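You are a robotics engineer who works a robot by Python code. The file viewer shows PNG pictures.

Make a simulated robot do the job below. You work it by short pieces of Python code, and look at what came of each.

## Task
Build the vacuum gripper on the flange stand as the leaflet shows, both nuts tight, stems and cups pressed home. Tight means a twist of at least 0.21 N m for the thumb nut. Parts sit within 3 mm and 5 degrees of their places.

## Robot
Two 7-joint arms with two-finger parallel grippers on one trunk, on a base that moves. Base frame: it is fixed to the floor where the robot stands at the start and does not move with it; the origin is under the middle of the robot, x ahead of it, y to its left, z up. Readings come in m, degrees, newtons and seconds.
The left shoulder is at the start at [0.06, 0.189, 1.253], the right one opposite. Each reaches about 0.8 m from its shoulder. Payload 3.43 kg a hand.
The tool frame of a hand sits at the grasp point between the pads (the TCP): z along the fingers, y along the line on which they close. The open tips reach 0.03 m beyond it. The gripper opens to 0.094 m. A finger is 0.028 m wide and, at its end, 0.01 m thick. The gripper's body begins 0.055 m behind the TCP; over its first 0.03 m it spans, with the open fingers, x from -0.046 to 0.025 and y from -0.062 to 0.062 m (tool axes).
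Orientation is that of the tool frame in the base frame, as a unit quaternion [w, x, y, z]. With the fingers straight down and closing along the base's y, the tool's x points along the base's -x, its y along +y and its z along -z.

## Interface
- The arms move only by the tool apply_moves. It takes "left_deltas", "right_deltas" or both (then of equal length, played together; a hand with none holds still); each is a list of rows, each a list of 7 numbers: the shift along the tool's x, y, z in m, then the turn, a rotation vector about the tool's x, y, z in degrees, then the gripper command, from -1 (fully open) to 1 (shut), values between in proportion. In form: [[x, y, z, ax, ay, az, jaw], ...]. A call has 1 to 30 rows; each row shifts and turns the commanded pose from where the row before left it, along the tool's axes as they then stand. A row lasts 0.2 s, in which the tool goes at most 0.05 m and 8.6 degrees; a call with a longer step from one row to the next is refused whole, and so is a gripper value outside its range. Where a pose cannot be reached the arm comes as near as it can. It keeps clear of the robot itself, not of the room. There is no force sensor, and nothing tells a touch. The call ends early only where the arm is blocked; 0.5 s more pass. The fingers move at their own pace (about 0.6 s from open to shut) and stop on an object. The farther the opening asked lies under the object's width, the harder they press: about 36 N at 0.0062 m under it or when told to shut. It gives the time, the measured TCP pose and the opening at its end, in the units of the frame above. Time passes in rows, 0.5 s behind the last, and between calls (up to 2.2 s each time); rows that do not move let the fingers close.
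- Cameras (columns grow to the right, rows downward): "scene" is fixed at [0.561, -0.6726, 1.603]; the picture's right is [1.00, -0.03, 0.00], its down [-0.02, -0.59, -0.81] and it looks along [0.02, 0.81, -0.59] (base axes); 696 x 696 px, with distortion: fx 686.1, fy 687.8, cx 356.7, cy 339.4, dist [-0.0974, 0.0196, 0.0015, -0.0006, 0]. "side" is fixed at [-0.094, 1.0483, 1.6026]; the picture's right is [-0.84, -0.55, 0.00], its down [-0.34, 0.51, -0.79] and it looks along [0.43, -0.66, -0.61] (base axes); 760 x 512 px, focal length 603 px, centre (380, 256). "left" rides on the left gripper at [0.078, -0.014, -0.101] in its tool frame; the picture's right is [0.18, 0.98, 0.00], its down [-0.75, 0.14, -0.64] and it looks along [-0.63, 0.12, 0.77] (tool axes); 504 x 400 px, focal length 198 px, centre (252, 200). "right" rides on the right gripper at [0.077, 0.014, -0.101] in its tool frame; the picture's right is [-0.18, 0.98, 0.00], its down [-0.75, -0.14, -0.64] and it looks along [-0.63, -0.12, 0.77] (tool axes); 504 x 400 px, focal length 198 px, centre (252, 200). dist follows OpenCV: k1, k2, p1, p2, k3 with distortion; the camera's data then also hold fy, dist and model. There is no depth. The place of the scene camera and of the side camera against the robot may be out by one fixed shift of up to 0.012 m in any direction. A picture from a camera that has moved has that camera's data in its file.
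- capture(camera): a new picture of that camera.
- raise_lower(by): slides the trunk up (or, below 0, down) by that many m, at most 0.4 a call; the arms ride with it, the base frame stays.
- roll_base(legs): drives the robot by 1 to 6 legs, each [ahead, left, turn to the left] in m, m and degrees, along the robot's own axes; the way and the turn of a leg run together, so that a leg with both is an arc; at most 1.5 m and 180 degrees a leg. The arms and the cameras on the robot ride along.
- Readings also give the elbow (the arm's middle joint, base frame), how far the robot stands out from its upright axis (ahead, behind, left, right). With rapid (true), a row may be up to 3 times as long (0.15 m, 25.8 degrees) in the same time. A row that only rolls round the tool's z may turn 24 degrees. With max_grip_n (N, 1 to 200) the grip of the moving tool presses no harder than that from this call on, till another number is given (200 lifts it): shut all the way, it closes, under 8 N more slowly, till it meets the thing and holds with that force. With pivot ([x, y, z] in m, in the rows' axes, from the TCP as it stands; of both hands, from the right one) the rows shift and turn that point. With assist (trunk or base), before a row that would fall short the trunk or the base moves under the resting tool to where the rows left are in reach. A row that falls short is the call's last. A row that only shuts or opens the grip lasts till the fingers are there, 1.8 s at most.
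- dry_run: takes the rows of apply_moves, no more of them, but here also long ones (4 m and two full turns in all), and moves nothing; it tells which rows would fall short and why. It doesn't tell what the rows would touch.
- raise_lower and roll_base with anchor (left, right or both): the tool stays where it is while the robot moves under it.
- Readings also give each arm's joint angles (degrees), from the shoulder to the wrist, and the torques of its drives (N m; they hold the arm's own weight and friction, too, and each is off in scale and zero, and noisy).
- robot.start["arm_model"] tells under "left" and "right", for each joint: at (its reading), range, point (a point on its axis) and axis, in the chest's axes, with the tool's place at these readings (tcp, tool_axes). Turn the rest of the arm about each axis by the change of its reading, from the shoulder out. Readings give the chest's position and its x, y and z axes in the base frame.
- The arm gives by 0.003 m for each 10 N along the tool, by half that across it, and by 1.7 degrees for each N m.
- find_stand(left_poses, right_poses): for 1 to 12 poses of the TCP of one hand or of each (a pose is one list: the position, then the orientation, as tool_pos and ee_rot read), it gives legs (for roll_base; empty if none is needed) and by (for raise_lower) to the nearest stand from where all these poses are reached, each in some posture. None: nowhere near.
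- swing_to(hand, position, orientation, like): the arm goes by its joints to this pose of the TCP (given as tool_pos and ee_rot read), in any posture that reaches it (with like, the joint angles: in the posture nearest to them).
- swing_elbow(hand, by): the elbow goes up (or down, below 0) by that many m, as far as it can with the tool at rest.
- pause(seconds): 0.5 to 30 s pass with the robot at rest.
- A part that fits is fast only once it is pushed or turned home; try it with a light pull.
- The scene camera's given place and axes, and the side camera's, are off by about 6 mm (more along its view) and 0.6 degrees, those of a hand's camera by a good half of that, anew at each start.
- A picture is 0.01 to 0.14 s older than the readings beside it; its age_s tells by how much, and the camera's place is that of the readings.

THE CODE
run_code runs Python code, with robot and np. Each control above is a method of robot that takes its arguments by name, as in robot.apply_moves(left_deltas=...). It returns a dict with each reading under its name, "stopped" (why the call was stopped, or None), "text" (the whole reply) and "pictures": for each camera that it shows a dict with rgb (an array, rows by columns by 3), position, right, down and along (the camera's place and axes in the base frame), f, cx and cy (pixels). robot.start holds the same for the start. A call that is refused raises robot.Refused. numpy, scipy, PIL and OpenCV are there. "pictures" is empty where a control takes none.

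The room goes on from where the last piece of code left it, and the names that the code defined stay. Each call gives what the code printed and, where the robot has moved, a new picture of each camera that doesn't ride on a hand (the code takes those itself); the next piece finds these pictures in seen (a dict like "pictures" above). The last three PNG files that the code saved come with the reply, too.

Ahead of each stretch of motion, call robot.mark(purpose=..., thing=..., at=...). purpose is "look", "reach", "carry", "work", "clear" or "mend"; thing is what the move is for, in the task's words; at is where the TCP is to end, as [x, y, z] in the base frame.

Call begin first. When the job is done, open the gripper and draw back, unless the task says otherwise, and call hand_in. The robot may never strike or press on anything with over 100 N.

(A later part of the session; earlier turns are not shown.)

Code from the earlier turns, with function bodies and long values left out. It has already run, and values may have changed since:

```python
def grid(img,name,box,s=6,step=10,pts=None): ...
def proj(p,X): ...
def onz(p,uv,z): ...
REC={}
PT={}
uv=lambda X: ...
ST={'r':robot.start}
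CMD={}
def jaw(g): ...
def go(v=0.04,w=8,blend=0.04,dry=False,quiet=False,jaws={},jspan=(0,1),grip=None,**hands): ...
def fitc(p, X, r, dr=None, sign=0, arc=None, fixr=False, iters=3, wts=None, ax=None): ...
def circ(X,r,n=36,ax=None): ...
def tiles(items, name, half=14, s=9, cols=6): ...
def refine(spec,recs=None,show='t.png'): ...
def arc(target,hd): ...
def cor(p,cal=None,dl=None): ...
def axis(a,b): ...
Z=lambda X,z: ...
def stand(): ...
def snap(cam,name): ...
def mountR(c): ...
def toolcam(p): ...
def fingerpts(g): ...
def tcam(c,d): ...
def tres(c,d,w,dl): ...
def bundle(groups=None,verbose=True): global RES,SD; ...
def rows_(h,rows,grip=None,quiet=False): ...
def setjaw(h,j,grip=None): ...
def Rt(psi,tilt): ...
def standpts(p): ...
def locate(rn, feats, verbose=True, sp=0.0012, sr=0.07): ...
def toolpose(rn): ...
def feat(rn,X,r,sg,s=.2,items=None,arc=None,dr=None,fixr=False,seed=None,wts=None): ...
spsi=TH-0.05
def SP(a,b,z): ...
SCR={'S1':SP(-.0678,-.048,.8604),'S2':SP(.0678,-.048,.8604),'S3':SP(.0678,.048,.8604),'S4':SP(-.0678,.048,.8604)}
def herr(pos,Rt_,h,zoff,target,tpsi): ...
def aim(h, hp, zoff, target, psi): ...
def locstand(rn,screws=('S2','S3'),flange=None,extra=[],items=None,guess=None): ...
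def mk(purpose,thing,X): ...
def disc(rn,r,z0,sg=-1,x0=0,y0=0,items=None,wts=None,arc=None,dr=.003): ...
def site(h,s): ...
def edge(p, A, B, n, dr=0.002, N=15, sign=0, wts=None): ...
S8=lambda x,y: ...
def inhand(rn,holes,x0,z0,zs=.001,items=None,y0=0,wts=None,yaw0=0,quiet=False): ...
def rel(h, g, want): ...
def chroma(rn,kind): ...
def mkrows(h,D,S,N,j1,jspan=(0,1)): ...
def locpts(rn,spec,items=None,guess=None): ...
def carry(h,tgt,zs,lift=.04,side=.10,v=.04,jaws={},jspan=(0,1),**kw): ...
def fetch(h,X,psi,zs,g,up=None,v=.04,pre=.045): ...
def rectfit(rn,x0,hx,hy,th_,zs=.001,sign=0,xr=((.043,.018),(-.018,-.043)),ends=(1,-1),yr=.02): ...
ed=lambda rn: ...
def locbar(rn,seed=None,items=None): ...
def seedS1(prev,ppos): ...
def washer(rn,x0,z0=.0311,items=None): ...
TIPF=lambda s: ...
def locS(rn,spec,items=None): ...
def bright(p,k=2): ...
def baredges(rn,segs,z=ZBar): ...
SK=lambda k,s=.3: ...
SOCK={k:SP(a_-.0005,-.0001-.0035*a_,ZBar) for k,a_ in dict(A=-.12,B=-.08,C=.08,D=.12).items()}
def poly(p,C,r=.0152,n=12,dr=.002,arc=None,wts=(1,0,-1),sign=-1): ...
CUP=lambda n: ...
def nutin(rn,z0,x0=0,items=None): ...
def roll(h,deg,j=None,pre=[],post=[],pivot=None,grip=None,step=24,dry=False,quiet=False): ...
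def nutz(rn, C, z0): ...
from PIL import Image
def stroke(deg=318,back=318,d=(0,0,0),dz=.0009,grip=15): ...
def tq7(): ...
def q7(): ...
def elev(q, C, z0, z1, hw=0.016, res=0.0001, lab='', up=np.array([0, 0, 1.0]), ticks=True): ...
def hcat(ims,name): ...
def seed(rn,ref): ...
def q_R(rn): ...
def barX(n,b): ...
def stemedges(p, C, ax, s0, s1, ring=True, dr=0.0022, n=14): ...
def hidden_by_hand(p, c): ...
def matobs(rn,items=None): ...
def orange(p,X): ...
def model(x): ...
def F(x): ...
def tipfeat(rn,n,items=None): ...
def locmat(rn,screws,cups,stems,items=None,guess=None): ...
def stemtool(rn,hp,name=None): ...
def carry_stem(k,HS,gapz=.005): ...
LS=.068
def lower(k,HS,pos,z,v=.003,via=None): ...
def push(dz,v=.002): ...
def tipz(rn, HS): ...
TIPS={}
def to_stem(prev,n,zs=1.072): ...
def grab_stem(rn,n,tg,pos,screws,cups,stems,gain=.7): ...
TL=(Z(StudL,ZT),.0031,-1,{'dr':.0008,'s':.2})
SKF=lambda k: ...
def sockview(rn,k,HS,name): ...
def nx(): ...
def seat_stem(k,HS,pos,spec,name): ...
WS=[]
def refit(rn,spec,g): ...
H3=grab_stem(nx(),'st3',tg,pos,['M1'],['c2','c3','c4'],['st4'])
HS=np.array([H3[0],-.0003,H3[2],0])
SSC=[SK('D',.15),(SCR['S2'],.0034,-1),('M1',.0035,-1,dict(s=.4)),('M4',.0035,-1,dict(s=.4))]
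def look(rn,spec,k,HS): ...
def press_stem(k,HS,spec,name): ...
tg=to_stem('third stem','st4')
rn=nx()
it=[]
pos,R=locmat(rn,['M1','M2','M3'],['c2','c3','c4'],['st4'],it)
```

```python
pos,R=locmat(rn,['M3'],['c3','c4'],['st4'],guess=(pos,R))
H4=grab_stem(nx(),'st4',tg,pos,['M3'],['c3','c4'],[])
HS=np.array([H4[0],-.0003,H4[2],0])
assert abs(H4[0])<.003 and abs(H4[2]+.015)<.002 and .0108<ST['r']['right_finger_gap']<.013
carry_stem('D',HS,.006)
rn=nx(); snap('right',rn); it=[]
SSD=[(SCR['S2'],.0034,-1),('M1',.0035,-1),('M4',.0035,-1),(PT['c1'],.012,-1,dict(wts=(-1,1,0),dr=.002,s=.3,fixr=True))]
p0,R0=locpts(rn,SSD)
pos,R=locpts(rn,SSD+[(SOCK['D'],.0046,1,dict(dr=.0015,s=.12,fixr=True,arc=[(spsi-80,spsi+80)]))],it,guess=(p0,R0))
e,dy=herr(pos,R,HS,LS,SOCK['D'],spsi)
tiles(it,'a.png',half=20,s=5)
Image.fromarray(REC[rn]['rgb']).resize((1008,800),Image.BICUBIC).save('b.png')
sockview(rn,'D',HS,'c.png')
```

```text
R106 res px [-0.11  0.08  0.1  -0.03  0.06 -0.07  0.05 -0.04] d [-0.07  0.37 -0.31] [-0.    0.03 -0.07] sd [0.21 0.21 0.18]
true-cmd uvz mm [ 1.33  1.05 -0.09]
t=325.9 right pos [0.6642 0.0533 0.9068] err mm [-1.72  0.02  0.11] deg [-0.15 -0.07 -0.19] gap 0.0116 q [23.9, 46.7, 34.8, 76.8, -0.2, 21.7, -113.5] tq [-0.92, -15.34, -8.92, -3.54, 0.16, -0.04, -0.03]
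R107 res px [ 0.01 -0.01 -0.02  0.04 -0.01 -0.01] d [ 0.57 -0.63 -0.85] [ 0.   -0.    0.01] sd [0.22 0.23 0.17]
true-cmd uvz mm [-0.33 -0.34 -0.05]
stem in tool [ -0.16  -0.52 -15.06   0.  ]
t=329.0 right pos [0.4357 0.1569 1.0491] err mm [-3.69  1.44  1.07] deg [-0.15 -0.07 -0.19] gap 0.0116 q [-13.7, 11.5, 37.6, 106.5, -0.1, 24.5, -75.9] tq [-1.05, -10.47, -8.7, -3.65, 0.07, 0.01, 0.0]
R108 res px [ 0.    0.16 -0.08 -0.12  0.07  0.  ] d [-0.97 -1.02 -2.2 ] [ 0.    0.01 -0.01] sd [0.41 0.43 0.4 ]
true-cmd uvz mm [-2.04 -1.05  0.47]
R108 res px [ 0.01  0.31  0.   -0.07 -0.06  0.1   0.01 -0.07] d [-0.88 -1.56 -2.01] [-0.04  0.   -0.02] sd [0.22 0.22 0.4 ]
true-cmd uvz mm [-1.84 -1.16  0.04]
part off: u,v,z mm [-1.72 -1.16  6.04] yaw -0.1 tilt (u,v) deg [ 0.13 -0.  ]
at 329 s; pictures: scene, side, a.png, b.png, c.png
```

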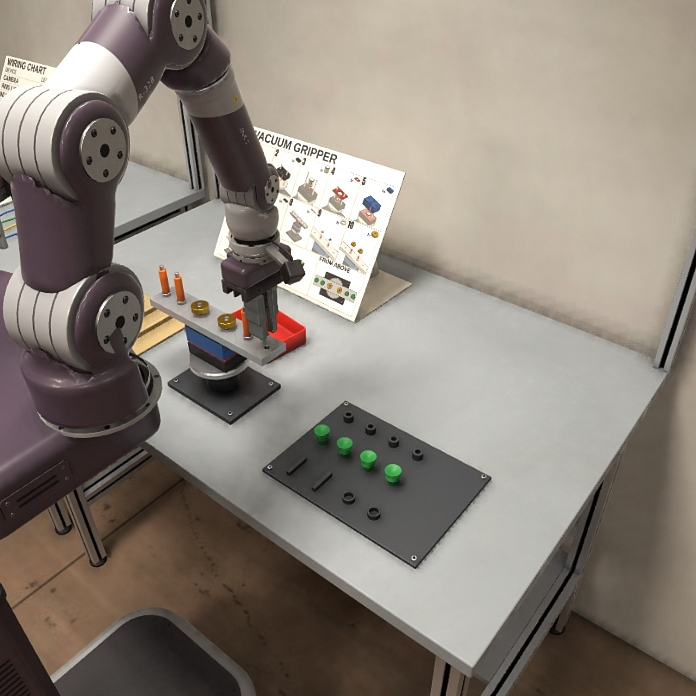

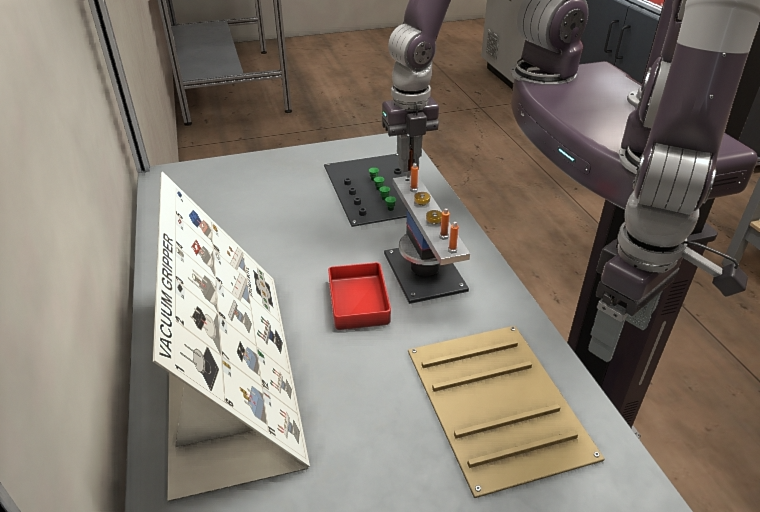

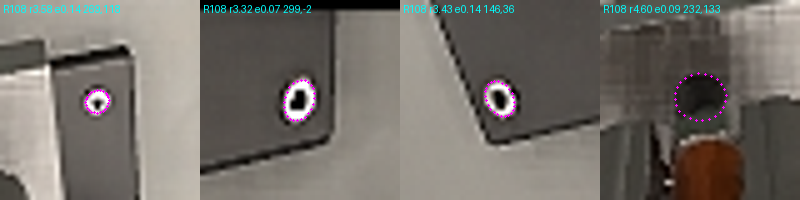

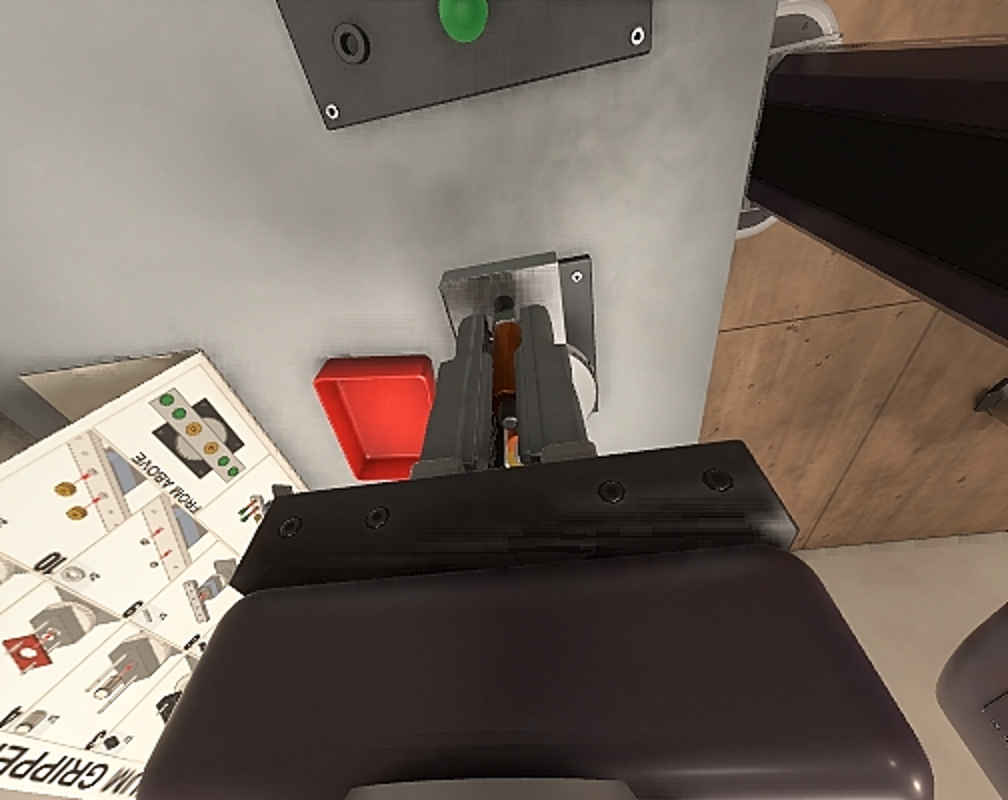

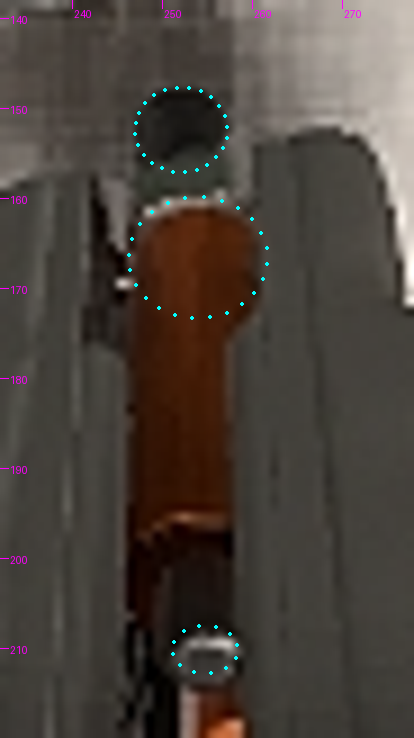

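```python
seat_stem('D',HS,pos,SSD[:3],'fourth stem')
```

```text
t=330.6 right pos [0.4362 0.1554 1.0441] err mm [-3.19 -0.06  0.57] deg [-0.15 -0.07 -0.19] gap 0.0116 q [-13.5, 12.2, 38.0, 106.2, -0.2, 23.7, -76.2] tq [-0.6, -10.57, -8.39, -3.52, 0.11, -0.08, -0.06]
R109 res px [-0.09  0.02  0.02 -0.06  0.02  0.02] d [-2.09 -2.07 -1.97] [ 0.02 -0.01 -0.01] sd [0.4  0.41 0.38]
true-cmd uvz mm [-0.13 -0.55 -0.11]
part off: u,v,z mm [-0.03 -0.59  1.39] yaw -0.13 tilt (u,v) deg [ 0.11 -0.05]
t=331.7 right pos [0.4379 0.1569 1.0395] err mm [-1.49  1.44  1.47] deg [-0.15 -0.07 -0.19] gap 0.0116 q [-13.4, 13.0, 38.3, 105.7, -0.2, 23.0, -76.2] tq [-0.64, -10.03, -8.9, -3.89, 0.23, 0.04, -0.08]
R110 res px [-0.07  0.05  0.02 -0.    0.02 -0.05] d [-1.11 -1.21 -1.59] [ 0.01 -0.02  0.02] sd [0.4  0.4  0.37]
true-cmd uvz mm [-0.37  0.4   0.32]
part off: u,v,z mm [-0.19  0.26 -3.69] yaw -0.08 tilt (u,v) deg [ 0.19 -0.15]
t=333.2 right pos [0.4372 0.1572 1.0314] err mm [-2.19  1.74  7.37] deg [-0.04 -0.11 -0.08] gap 0.0116 q [-13.3, 14.3, 39.0, 105.1, -0.2, 21.6, -76.3] tq [-1.16, -4.71, -3.87, -1.82, 0.34, -0.1, -0.08]
R111 res px [-0.09  0.03  0.02 -0.09  0.03  0.06] d [-1.28 -0.88 -1.95] [ 0.01  0.01 -0.02] sd [0.39 0.39 0.36]
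true-cmd uvz mm [0.17 0.1  6.55]
part off: u,v,z mm [  0.23   0.19 -11.45] yaw -0.1 tilt (u,v) deg [0.06 0.1 ]
t=334.0 right pos [0.4373 0.1573 1.0315] err mm [-2.09  1.84 -0.68] deg [-0.11  0.04 -0.08] gap 0.0116 q [-13.4, 14.0, 38.9, 105.3, -0.1, 21.8, -76.3] tq [-1.13, -12.79, -10.32, -4.11, 0.04, 0.02, -0.02]
R112 res px [-0.09  0.17 -0.04 -0.09  0.1  -0.04] d [-1.47 -1.72 -0.93] [ 0.   -0.    0.01] sd [0.39 0.4  0.37]
true-cmd uvz mm [-0.11  0.33 -1.93]
part off: u,v,z mm [ -0.01   0.25 -11.79] yaw -0.12 tilt (u,v) deg [ 0.11 -0.08]
moved by the pull mm -0.33 j2 torque free -10.03 pulling -12.79
tip D [0.2399 0.4001 1.0453]
at 334 s; pictures: scene, side, a.png, b.png
```

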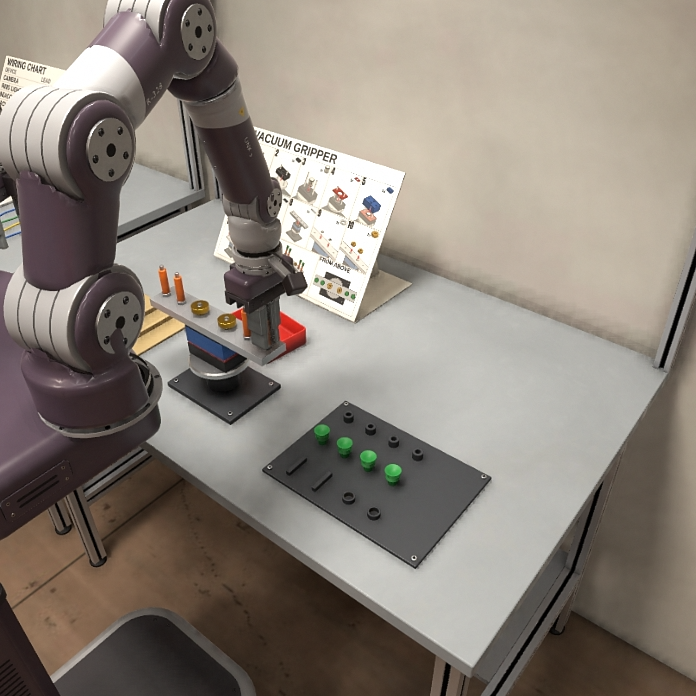

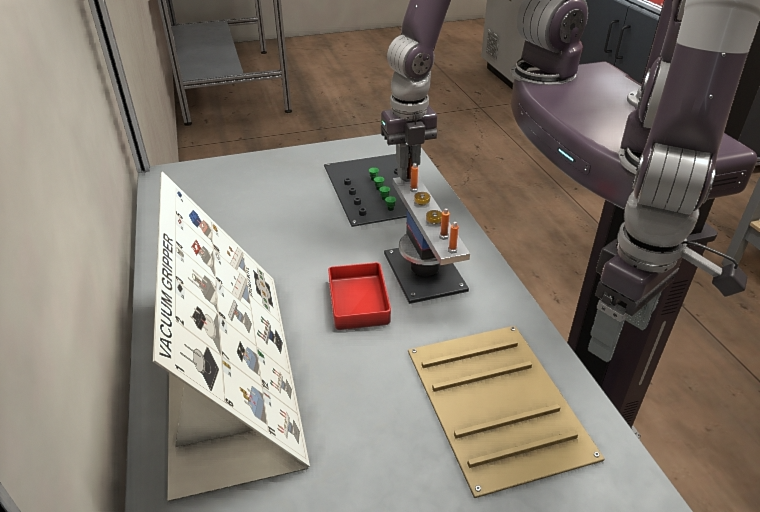

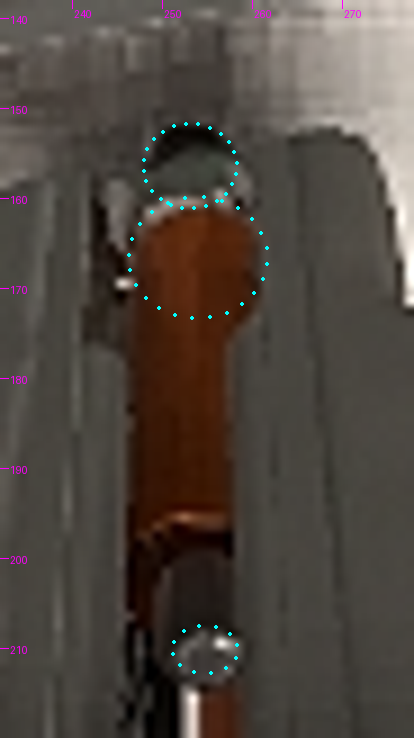

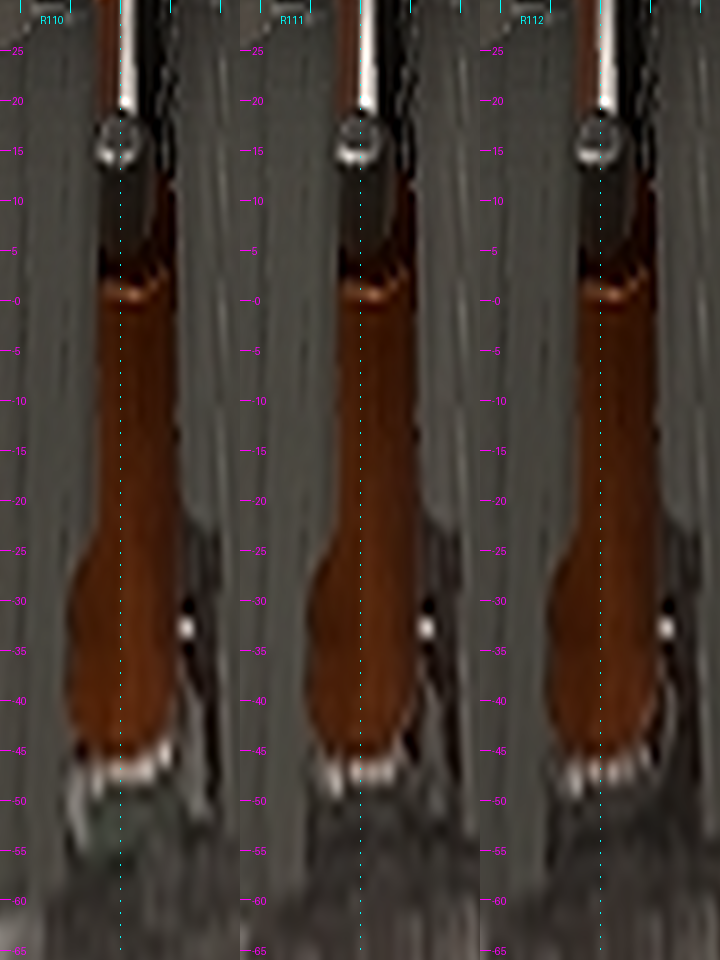

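```python
L=[('R90','c1'),('R99','c2'),('R100','c2'),('R107','c3')]
hcat([elev(cor(REC[k]),PT[n],.843,.895,lab=k+n) for k,n in L],'a.png')
for k,n in L:
    d=Z(PT[n],.868)-cor(REC[k])['position']; print(k,n,'depression',round(np.degrees(np.arctan2(-d[2],np.linalg.norm(d[:2]))),1))
im=Image.open('a.png'); a=(np.asarray(im)/255.)**.55*255; Image.fromarray(a.astype(np.uint8)).save('a.png')
# leaflet icon of the cup, from the nearest picture
grid(REC['R97'],'b.png',(20,170,130,270),s=9)
print({k:np.round(uv(TIPS[k])*1000,2) for k in TIPS},{k:np.round(uv(SOCK[k])*1000,2) for k in SOCK})
```

```text
R90 c1 depression 48.1
R99 c2 depression 48.0
R100 c2 depression 46.3
R107 c3 depression 46.2
{'A': array([   0.7 ,  401.25, 1046.72]), 'B': array([  40.39,  401.24, 1045.24]), 'C': array([ 199.66,  400.14, 1045.  ]), 'D': array([ 239.91,  400.06, 1045.3 ])} {'A': array([  0.75, 401.3 , 989.09]), 'B': array([ 40.63, 401.03, 989.09]), 'C': array([200.16, 399.98, 989.09]), 'D': array([240.05, 399.71, 989.09])}
at 334 s; pictures: a.png, b.png
```

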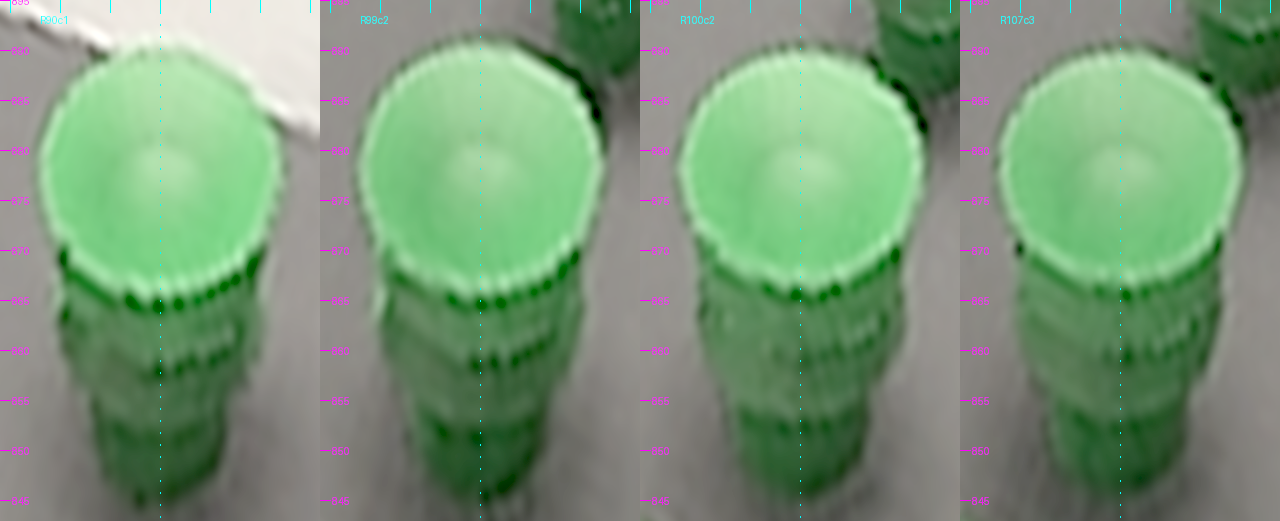

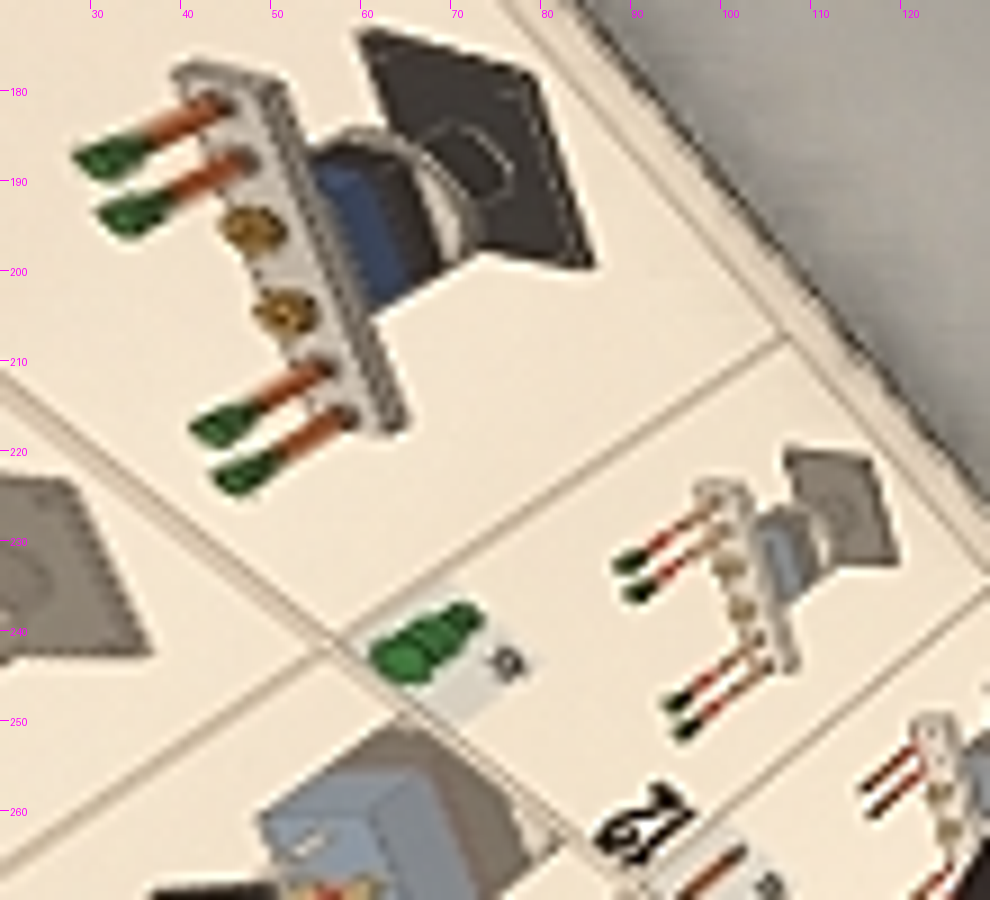

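```python
p=cor(REC['R80'])
print('rail ends',[np.round(uv(onz(p,np.array(c),.860)),4) for c in [(375,120),(375,128),(389,50),(389,61)]])
p=cor(REC['R106']); print('rings',[np.round(uv(onz(p,np.array(c),.860)),4) for c in [(402,113),(389,162)]])
ZRIM=.8785; LC=.0255; ZTS=1.0460
ORDC={'c1':'first','c2':'second','c3':'third','c4':'fourth'}
HC0=np.array([-.0005,-.0003,.0118,0])
def to_cup(prev,n,zs):
    p,R=CMD['right']
    mk('clear',prev,Z(p,zs))
    rows_('right',[[0,0,0,0,0,0,jaw(.040)]],quiet=True)
    site('right','mat'); p,R=CMD['right']
    tg=aim('right',HC0,0,Z(PT[n],ZRIM),spsi)
    mk('reach',ORDC[n]+' cup',tg[0])
    G=tg[0]; R2=tg[1]; d=G-p; d[2]=0; L=np.linalg.norm(d)
    back=max(0,min(.06,uv(G)[0]-.33))
    go(right=[(Z(p,zs),R2),(Z(G-d/L*back,zs),R2),(Z(G,.97),R2),(G+[0,0,.012],R2)],v=.04,blend=.025)
    return tg
tg=to_cup('fourth stem','c1',1.075)
rn=nx(); snap('right',rn)
it=[];pos,R=locmat(rn,['M1','M4'],['c1','c2','c3'],[],it)
print('cup in tool',np.round(R.T@(PT['c1']-pos)*1000,2))
tiles(it,'a.png',half=26,s=4,cols=7)
Image.fromarray(REC[rn]['rgb']).resize((1008,800),Image.BICUBIC).save('c.png')
snap('side','D26'); snap('scene','S26')
hcat([elev(cor(REC['S26']),SOCK[k],.975,1.06,lab=k) for k in 'ABCD'],'b.png')
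```

```text
rail ends [array([0.3552, 0.3578, 0.86  ]), array([0.348 , 0.3564, 0.86  ]), array([0.404 , 0.3582, 0.86  ]), array([0.3972, 0.3565, 0.86  ])]
rings [array([0.4951, 0.3463, 0.86  ]), array([0.4514, 0.3455, 0.86  ])]
t=337.7 right pos [0.5218 0.0895 0.9034] err mm [0.91 0.69 1.1 ] deg [ 0.    0.   -0.08] gap 0.04 q [6.2, 34.4, 46.8, 93.1, -0.1, 5.7, -95.9] tq [-1.07, -11.99, -7.74, -2.38, 0.1, 0.02, 0.0]
R113 res px [-0.07 -0.14 -0.17  0.02  0.17  0.1   0.09  0.05] d [-0.79 -0.59 -1.79] [ 0.01 -0.04 -0.02] sd [0.22 0.22 0.26]
true-cmd uvz mm [2.02 1.32 0.84]
cup in tool [-2.53  1.04 23.89]
at 338 s; pictures: scene, side, a.png, c.png, b.png
```

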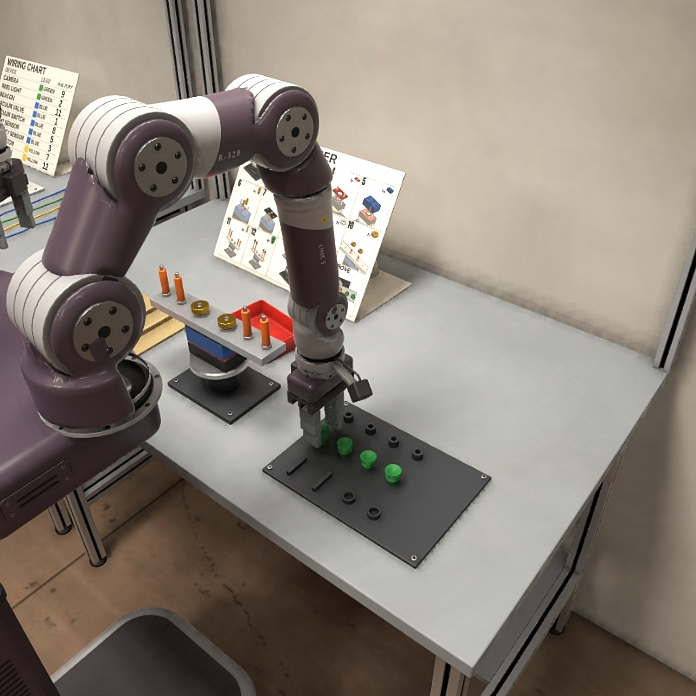

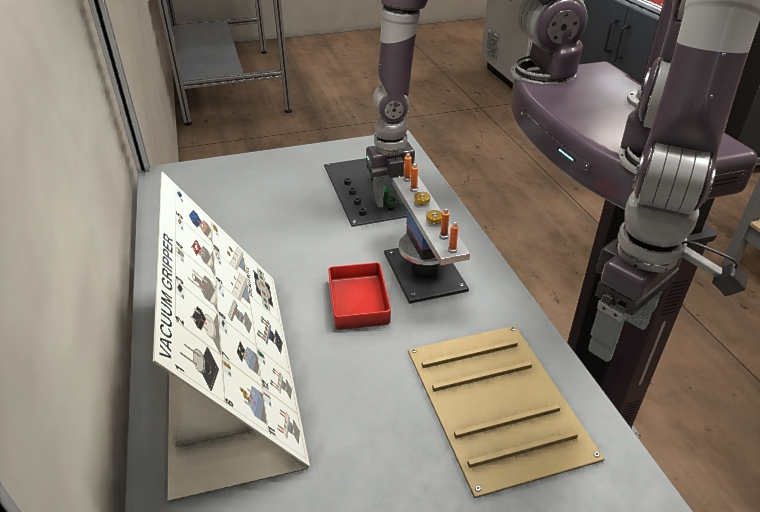

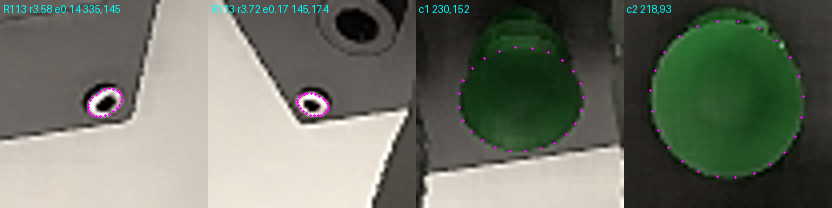

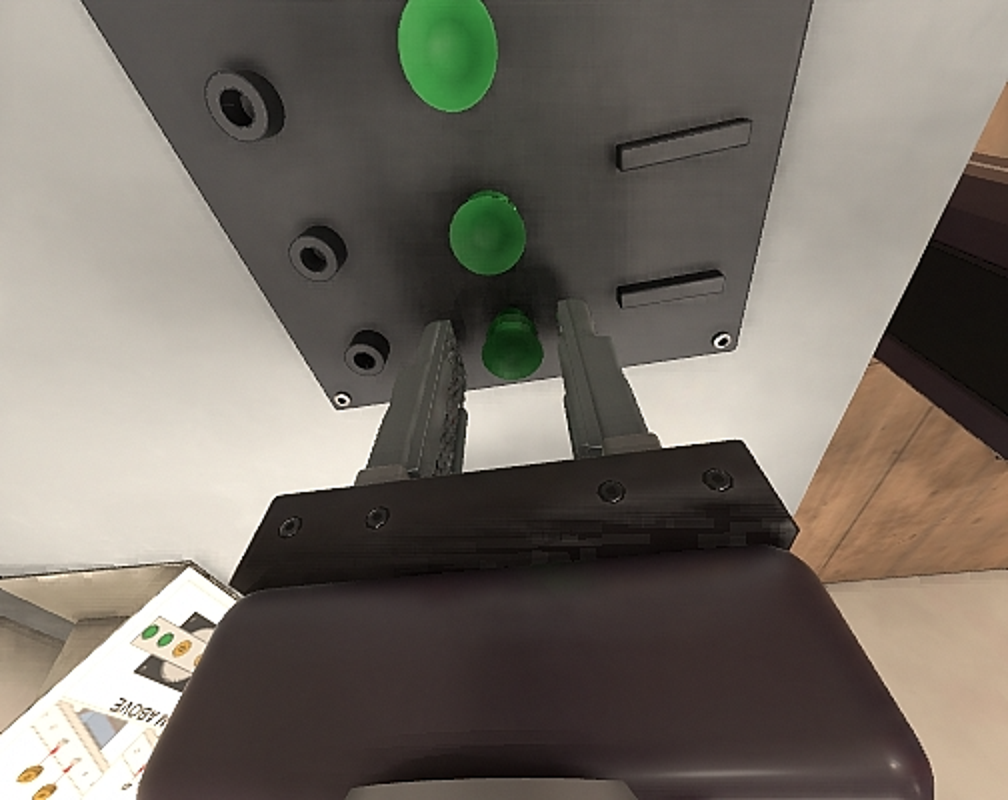

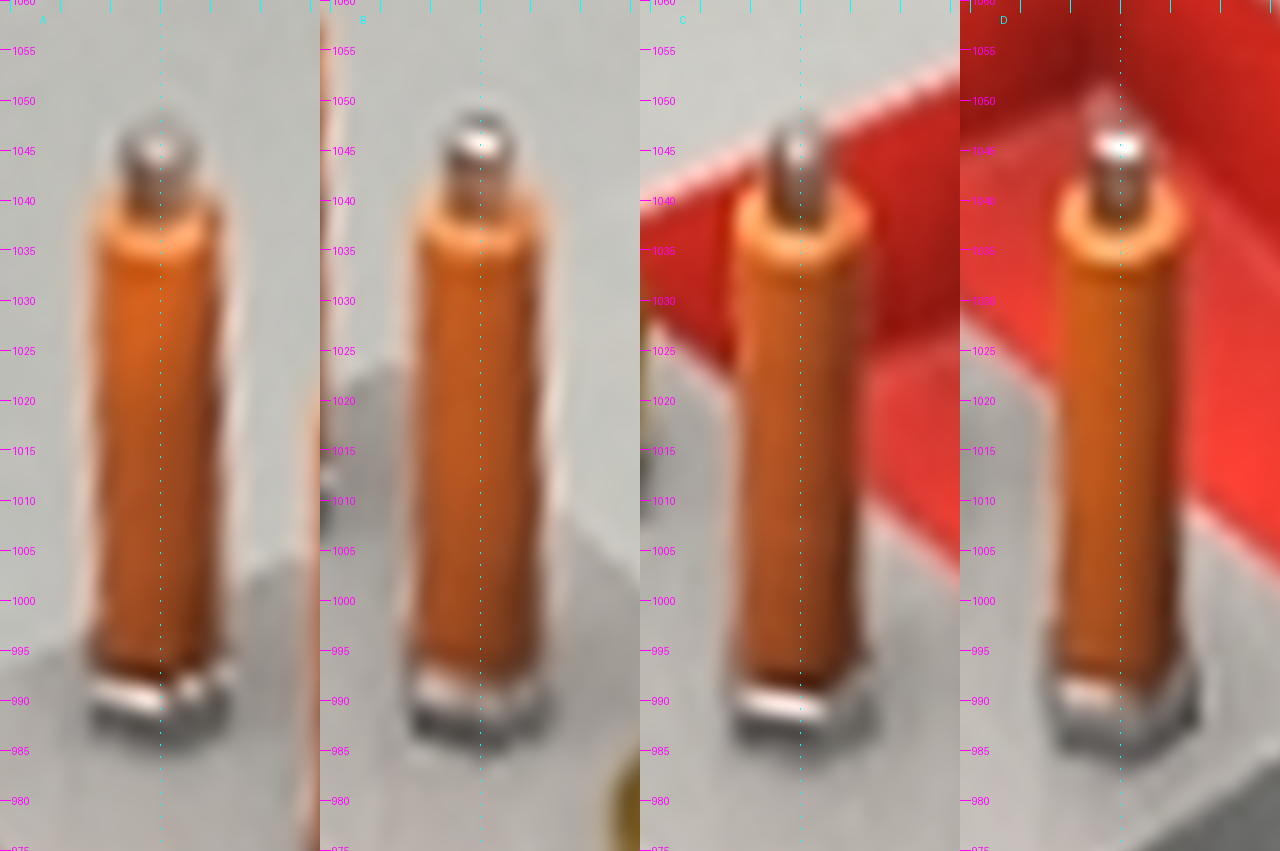

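```python
def cuptool(rn,H):
    t=toolcam(REC[rn]); im=elev(t,H[:3],-.060,.012,up=np.array([0,0,-1.]),lab=rn,hw=.016)
    return Image.fromarray(((np.asarray(im)/255.)**.6*255).astype(np.uint8))
def cupin(rn,z0,x0=0,items=None):
    t=toolcam(REC[rn]); arc=[(125,235)]
    X,rr,e=fitc(t,[x0,-.0003,z0],.012,dr=.003,sign=-1,wts=(-1,1,0),arc=arc,fixr=True);X,rr,e=fitc(t,X,.012,dr=.0012,sign=-1,wts=(-1,1,0),arc=arc,fixr=True)
    print(rn,'rim in tool',np.round(X*1000,2),round(e,2))
    if items is not None: items.append((t,proj(t,X),proj(t,circ(X,.012,24)),rn))
    return X
def grab_cup(n,tg,pos,screws,cups,gain=.8):
    c=CMD['right'][0]; CMD['right']=(c+(pos-c)*[gain,gain,1],CMD['right'][1])
    go(right=[(tg[0]+[0,0,.005],tg[1]),tg],v=.008,blend=.003,quiet=True)
    r0=nx(); snap('right',r0); pos,R=locmat(r0,screws,cups,[])
    H=np.r_[R.T@(Z(PT[n],ZRIM)-pos),0]; print('cup in tool',np.round(H*1000,2))
    if abs(H[1]+.0003)>.001: print('off centre'); return
    rows_('right',[[0,0,0,0,0,0,1]],grip=20)
    r1=nx(); snap('right',r1); it=[]
    X0=cupin(r0,H[2],H[0],it); X1=cupin(r1,H[2],H[0],it)
    hcat([cuptool(r0,H),cuptool(r1,H)],'a.png'); tiles(it,'b.png',half=26,s=8)
    return np.r_[H[:3]+X1-X0,0]
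HC=grab_cup('c1',tg,pos,['M1','M4'],['c1','c2','c3']); print(HC)
```

```text
R114 res px [-0.01 -0.15 -0.02 -0.04  0.05  0.34 -0.01 -0.04] d [-0.99 -0.33 -1.8 ] [ 0.01 -0.   -0.03] sd [0.19 0.21 0.22]
true-cmd uvz mm [0.23 0.71 0.15]
cup in tool [-0.74  0.41 11.95  0.  ]
t=340.0 right pos [0.5204 0.0899 0.8916] err mm [-0.49  1.09  1.3 ] deg [ 0.04  0.11 -0.19] gap 0.0223 q [6.0, 36.7, 47.1, 91.5, 0.4, 4.6, -96.1] tq [-0.95, -11.55, -7.35, -2.05, 0.56, -0.07, -0.23]
R114 rim in tool [-1.13  0.24 11.95] 0.08
R115 rim in tool [-1.15 -0.1  11.95] 0.13
[-0.0008  0.0001  0.012   0.    ]
at 340 s; pictures: scene, side, a.png, b.png
```

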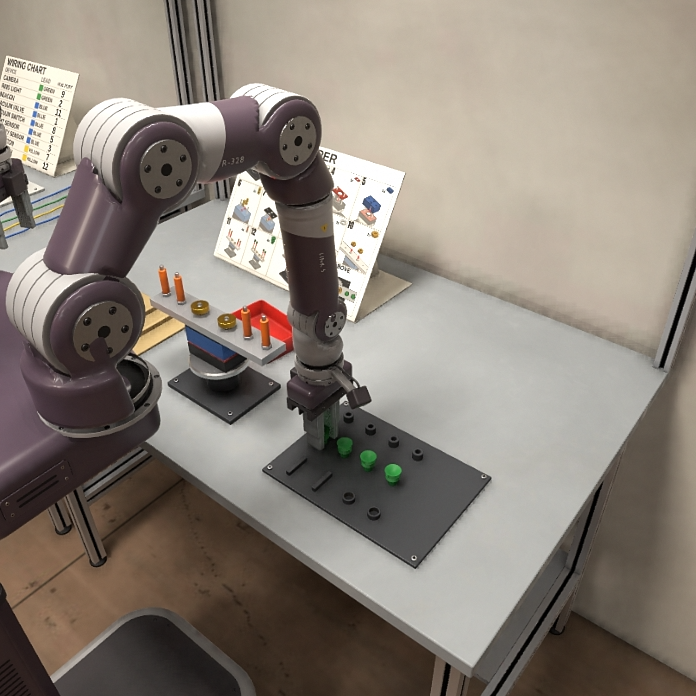

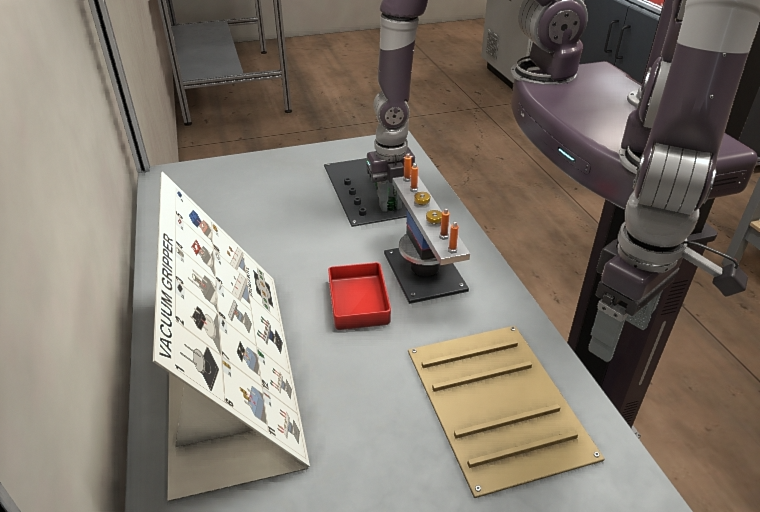

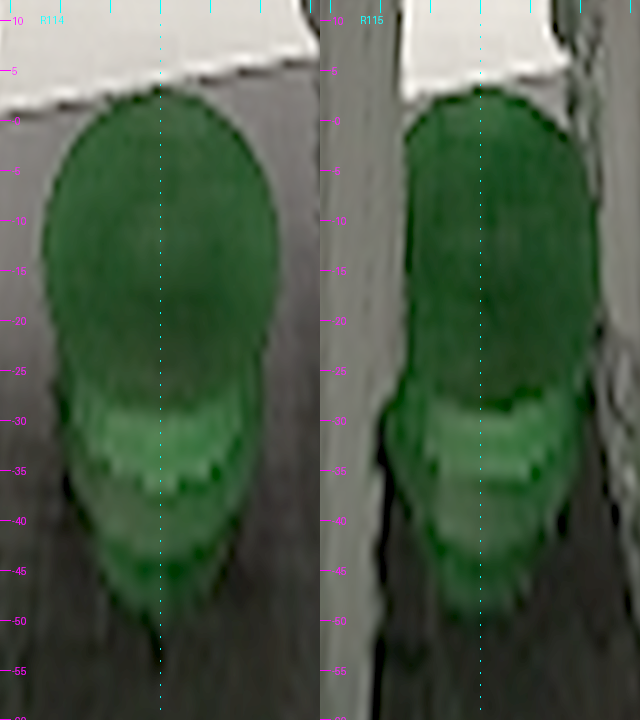

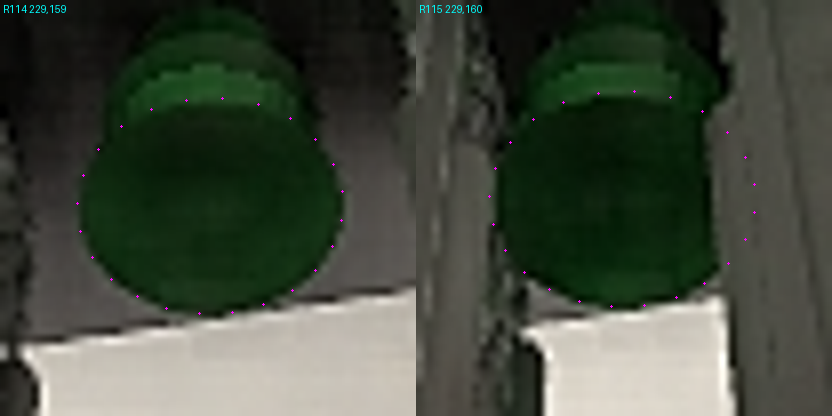

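```python
TP={k:Z((SOCK[k]+TIPS[k])/2,ZTS) for k in 'ABCD'}
def carry_cup(k,HC,name,gapz=.007):
    site('right','stand')
    tg=aim('right',HC,LC,TP[k]+[0,0,gapz],spsi)
    mk('carry',name,tg[0]-[0,0,gapz+.007])
    p,R=CMD['right']; d=tg[0]-p; d[2]=0; L=np.linalg.norm(d); d/=L
    s1=max(0,min(.10,uv(p)[0]-.335))
    go(right=[(Z(p,.98),R),(Z(p+d*s1,1.108),R),(Z(tg[0],1.108),tg[1]),tg],blend=.02,v=.04)
HC=np.array([-.00085,0,.012,0])
carry_cup('A',HC,'first cup')
rn=nx(); snap('right',rn); it=[]
TPF=lambda k:(TP[k],.00225,-1,dict(dr=.0009,s=.3,fixr=True))
SCA=[TL,(SCR['S1'],.0034,-1),WS[1]]
p0,R0=locpts(rn,SCA)
pos,R=locpts(rn,SCA+[TPF('B')],it,guess=(p0,R0))
e,dy=herr(pos,R,HC,LC,TP['A'],spsi)
cupin(rn,HC[2],HC[0],it)
tiles(it,'a.png',half=20,s=5)
Image.fromarray(REC[rn]['rgb']).resize((1008,800),Image.BICUBIC).save('b.png')
def lift(im): return Image.fromarray(((np.asarray(im)/255.)**.6*255).astype(np.uint8))
hcat([cuptool('R115',HC),cuptool(rn,HC),lift(elev(cor(REC[rn]),TP['A'],.985,1.075,lab='A')),lift(elev(cor(REC[rn]),TP['B'],.985,1.075,lab='B'))],'c.png')
```

```text
t=343.7 right pos [0.2542 0.3099 1.0906] err mm [-2.22  1.24  0.1 ] deg [ 0.04  0.11 -0.19] gap 0.0223 q [-45.1, 28.9, 23.8, 81.7, 0.0, 45.5, -44.6] tq [-1.22, -13.79, -10.28, -5.42, 0.1, 0.05, 0.01]
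R116 res px [ 0.09 -0.06 -0.13  0.03 -0.07  0.12] d [-0.06 -2.7  -1.35] [-0.02 -0.05 -0.  ] sd [0.3  0.68 0.66]
true-cmd uvz mm [-0.47  0.47 -0.56]
R116 res px [ 0.19 -0.08 -0.13  0.02 -0.08  0.06 -0.2   0.08] d [-0.13 -2.47 -1.53] [-0.   -0.05  0.01] sd [0.25 0.39 0.47]
true-cmd uvz mm [-0.49  0.54 -0.29]
part off: u,v,z mm [-0.5   0.57  6.71] yaw -0.24 tilt (u,v) deg [-0.02  0.03]
R116 rim in tool [-0.79 -0.11 12.  ] 0.25
at 344 s; pictures: scene, side, a.png, b.png, c.png
```

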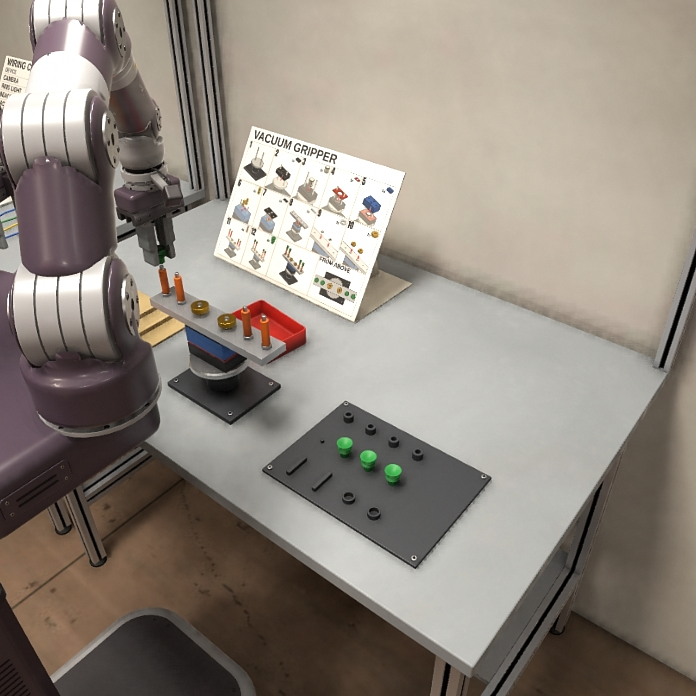

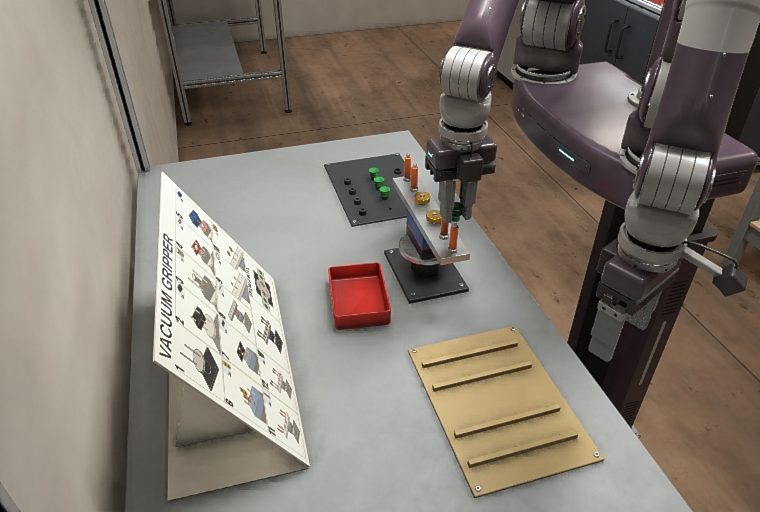

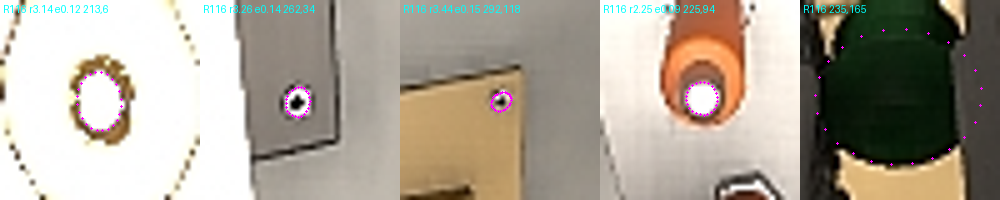

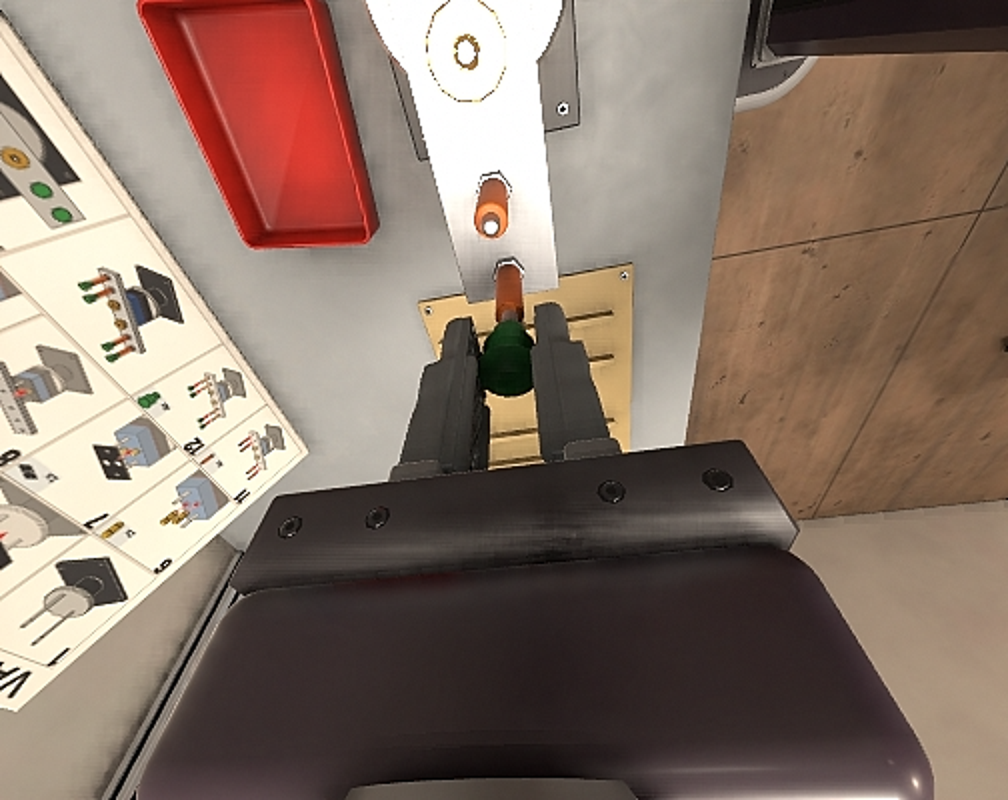

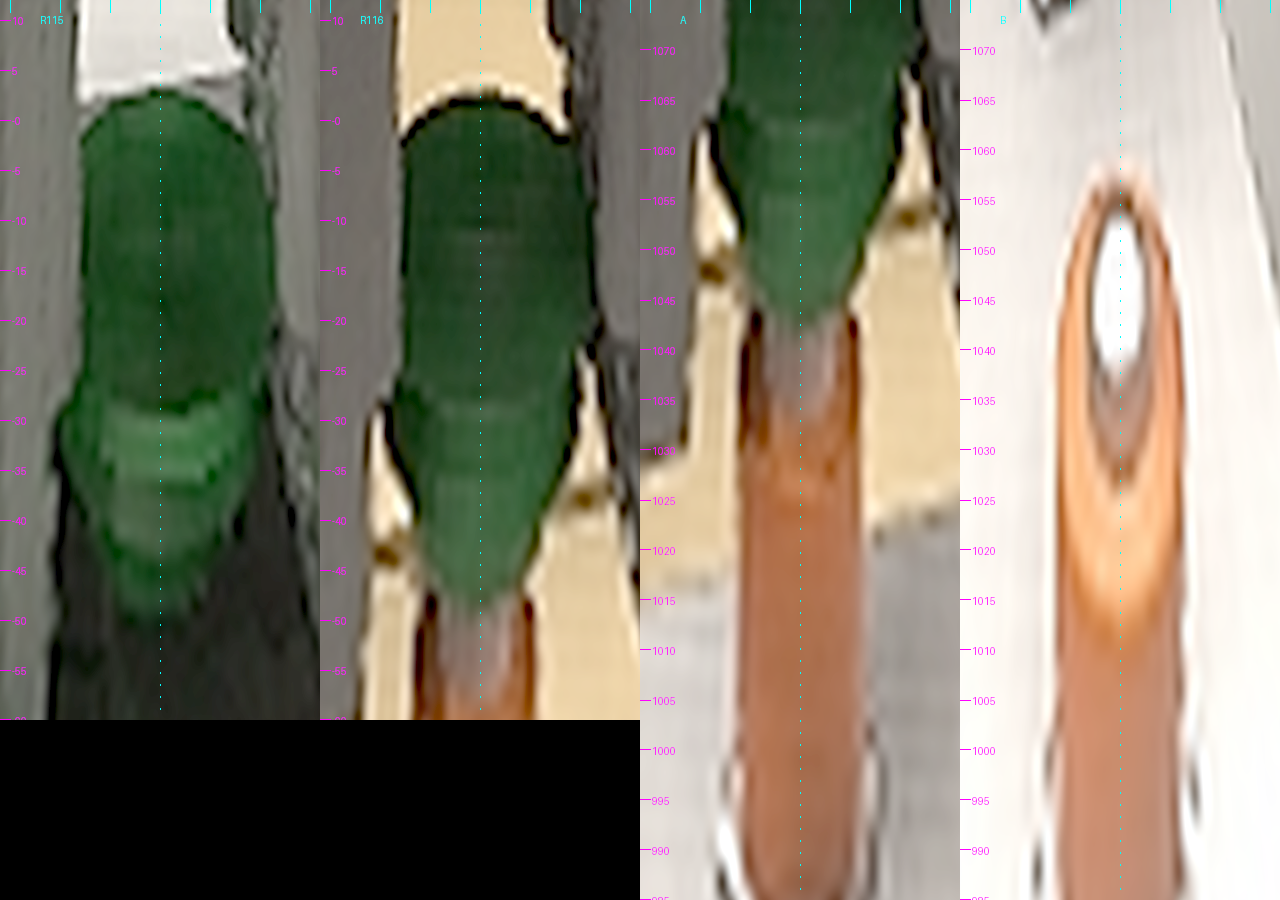

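```python
def lowerc(k,HC,pos,z,v=.003,via=None):
    CMD['right']=(pos,CMD['right'][1]); w=[aim('right',HC,LC,TP[k]+[0,0,zz],spsi) for zz in ([via] if via is not None else [])+[z]]
    go(right=w,v=v,blend=.001)
def lookc(spec,k,HC):
    rn=nx(); snap('right',rn); p,R=CMD['right']; zs=ZTS-.0068+LC+HC[2]
    pos,R=locpts(rn,spec,guess=(Z(p,max(p[2],zs)),R)); e,dy=herr(pos,R,HC,LC,TP[k],spsi); return rn,pos,R,e
SCA2=SCA+[TPF('B')]
c=CMD['right'][0]; lowerc('A',HC,c+(pos-c)*[.7,.7,1],.0015,via=.0035)
r0,pos,R,e=lookc(SCA2,'A',HC)
ims=[cuptool(r0,HC)]
if np.linalg.norm(e[:2])<.001:
    c=CMD['right'][0]; lowerc('A',HC,c+(pos-c)*[.7,.7,1],-.003,v=.0015,via=.0005)
    r1,pos,R,e=lookc(SCA2,'A',HC); ims.append(cuptool(r1,HC))
hcat(ims,'a.png')
```

```text
t=345.1 right pos [0.2531 0.3087 1.0851] err mm [-3.32  0.04  0.1 ] deg [ 0.04  0.11 -0.19] gap 0.0223 q [-45.1, 29.1, 24.2, 81.9, 0.0, 44.7, -44.6] tq [-1.15, -13.45, -9.88, -5.04, 0.14, -0.07, 0.0]
R117 res px [ 0.09 -0.   -0.07 -0.06  0.04  0.18 -0.17 -0.05] d [-0.71 -1.42 -1.46] [-0.01 -0.01  0.01] sd [0.23 0.37 0.46]
true-cmd uvz mm [ 0.13 -0.37  0.83]
part off: u,v,z mm [ 0.18 -0.32  2.33] yaw -0.27 tilt (u,v) deg [0.08 0.07]
t=346.4 right pos [0.2536 0.3093 1.0806] err mm [-2.82  0.64  0.1 ] deg [ 0.    0.   -0.19] gap 0.0223 q [-45.1, 29.7, 24.4, 81.6, -0.1, 44.2, -44.5] tq [-1.01, -13.89, -10.06, -5.22, 0.34, -0.2, -0.06]
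R118 res px [ 0.15 -0.07 -0.07  0.02 -0.08  0.14 -0.22  0.04] d [-0.84 -1.64 -2.63] [-0.02 -0.04  0.02] sd [0.24 0.36 0.44]
true-cmd uvz mm [-0.28  0.13  0.36]
part off: u,v,z mm [-0.22  0.14 -2.65] yaw -0.23 tilt (u,v) deg [0.09 0.02]
at 346 s; pictures: scene, side, a.png
```

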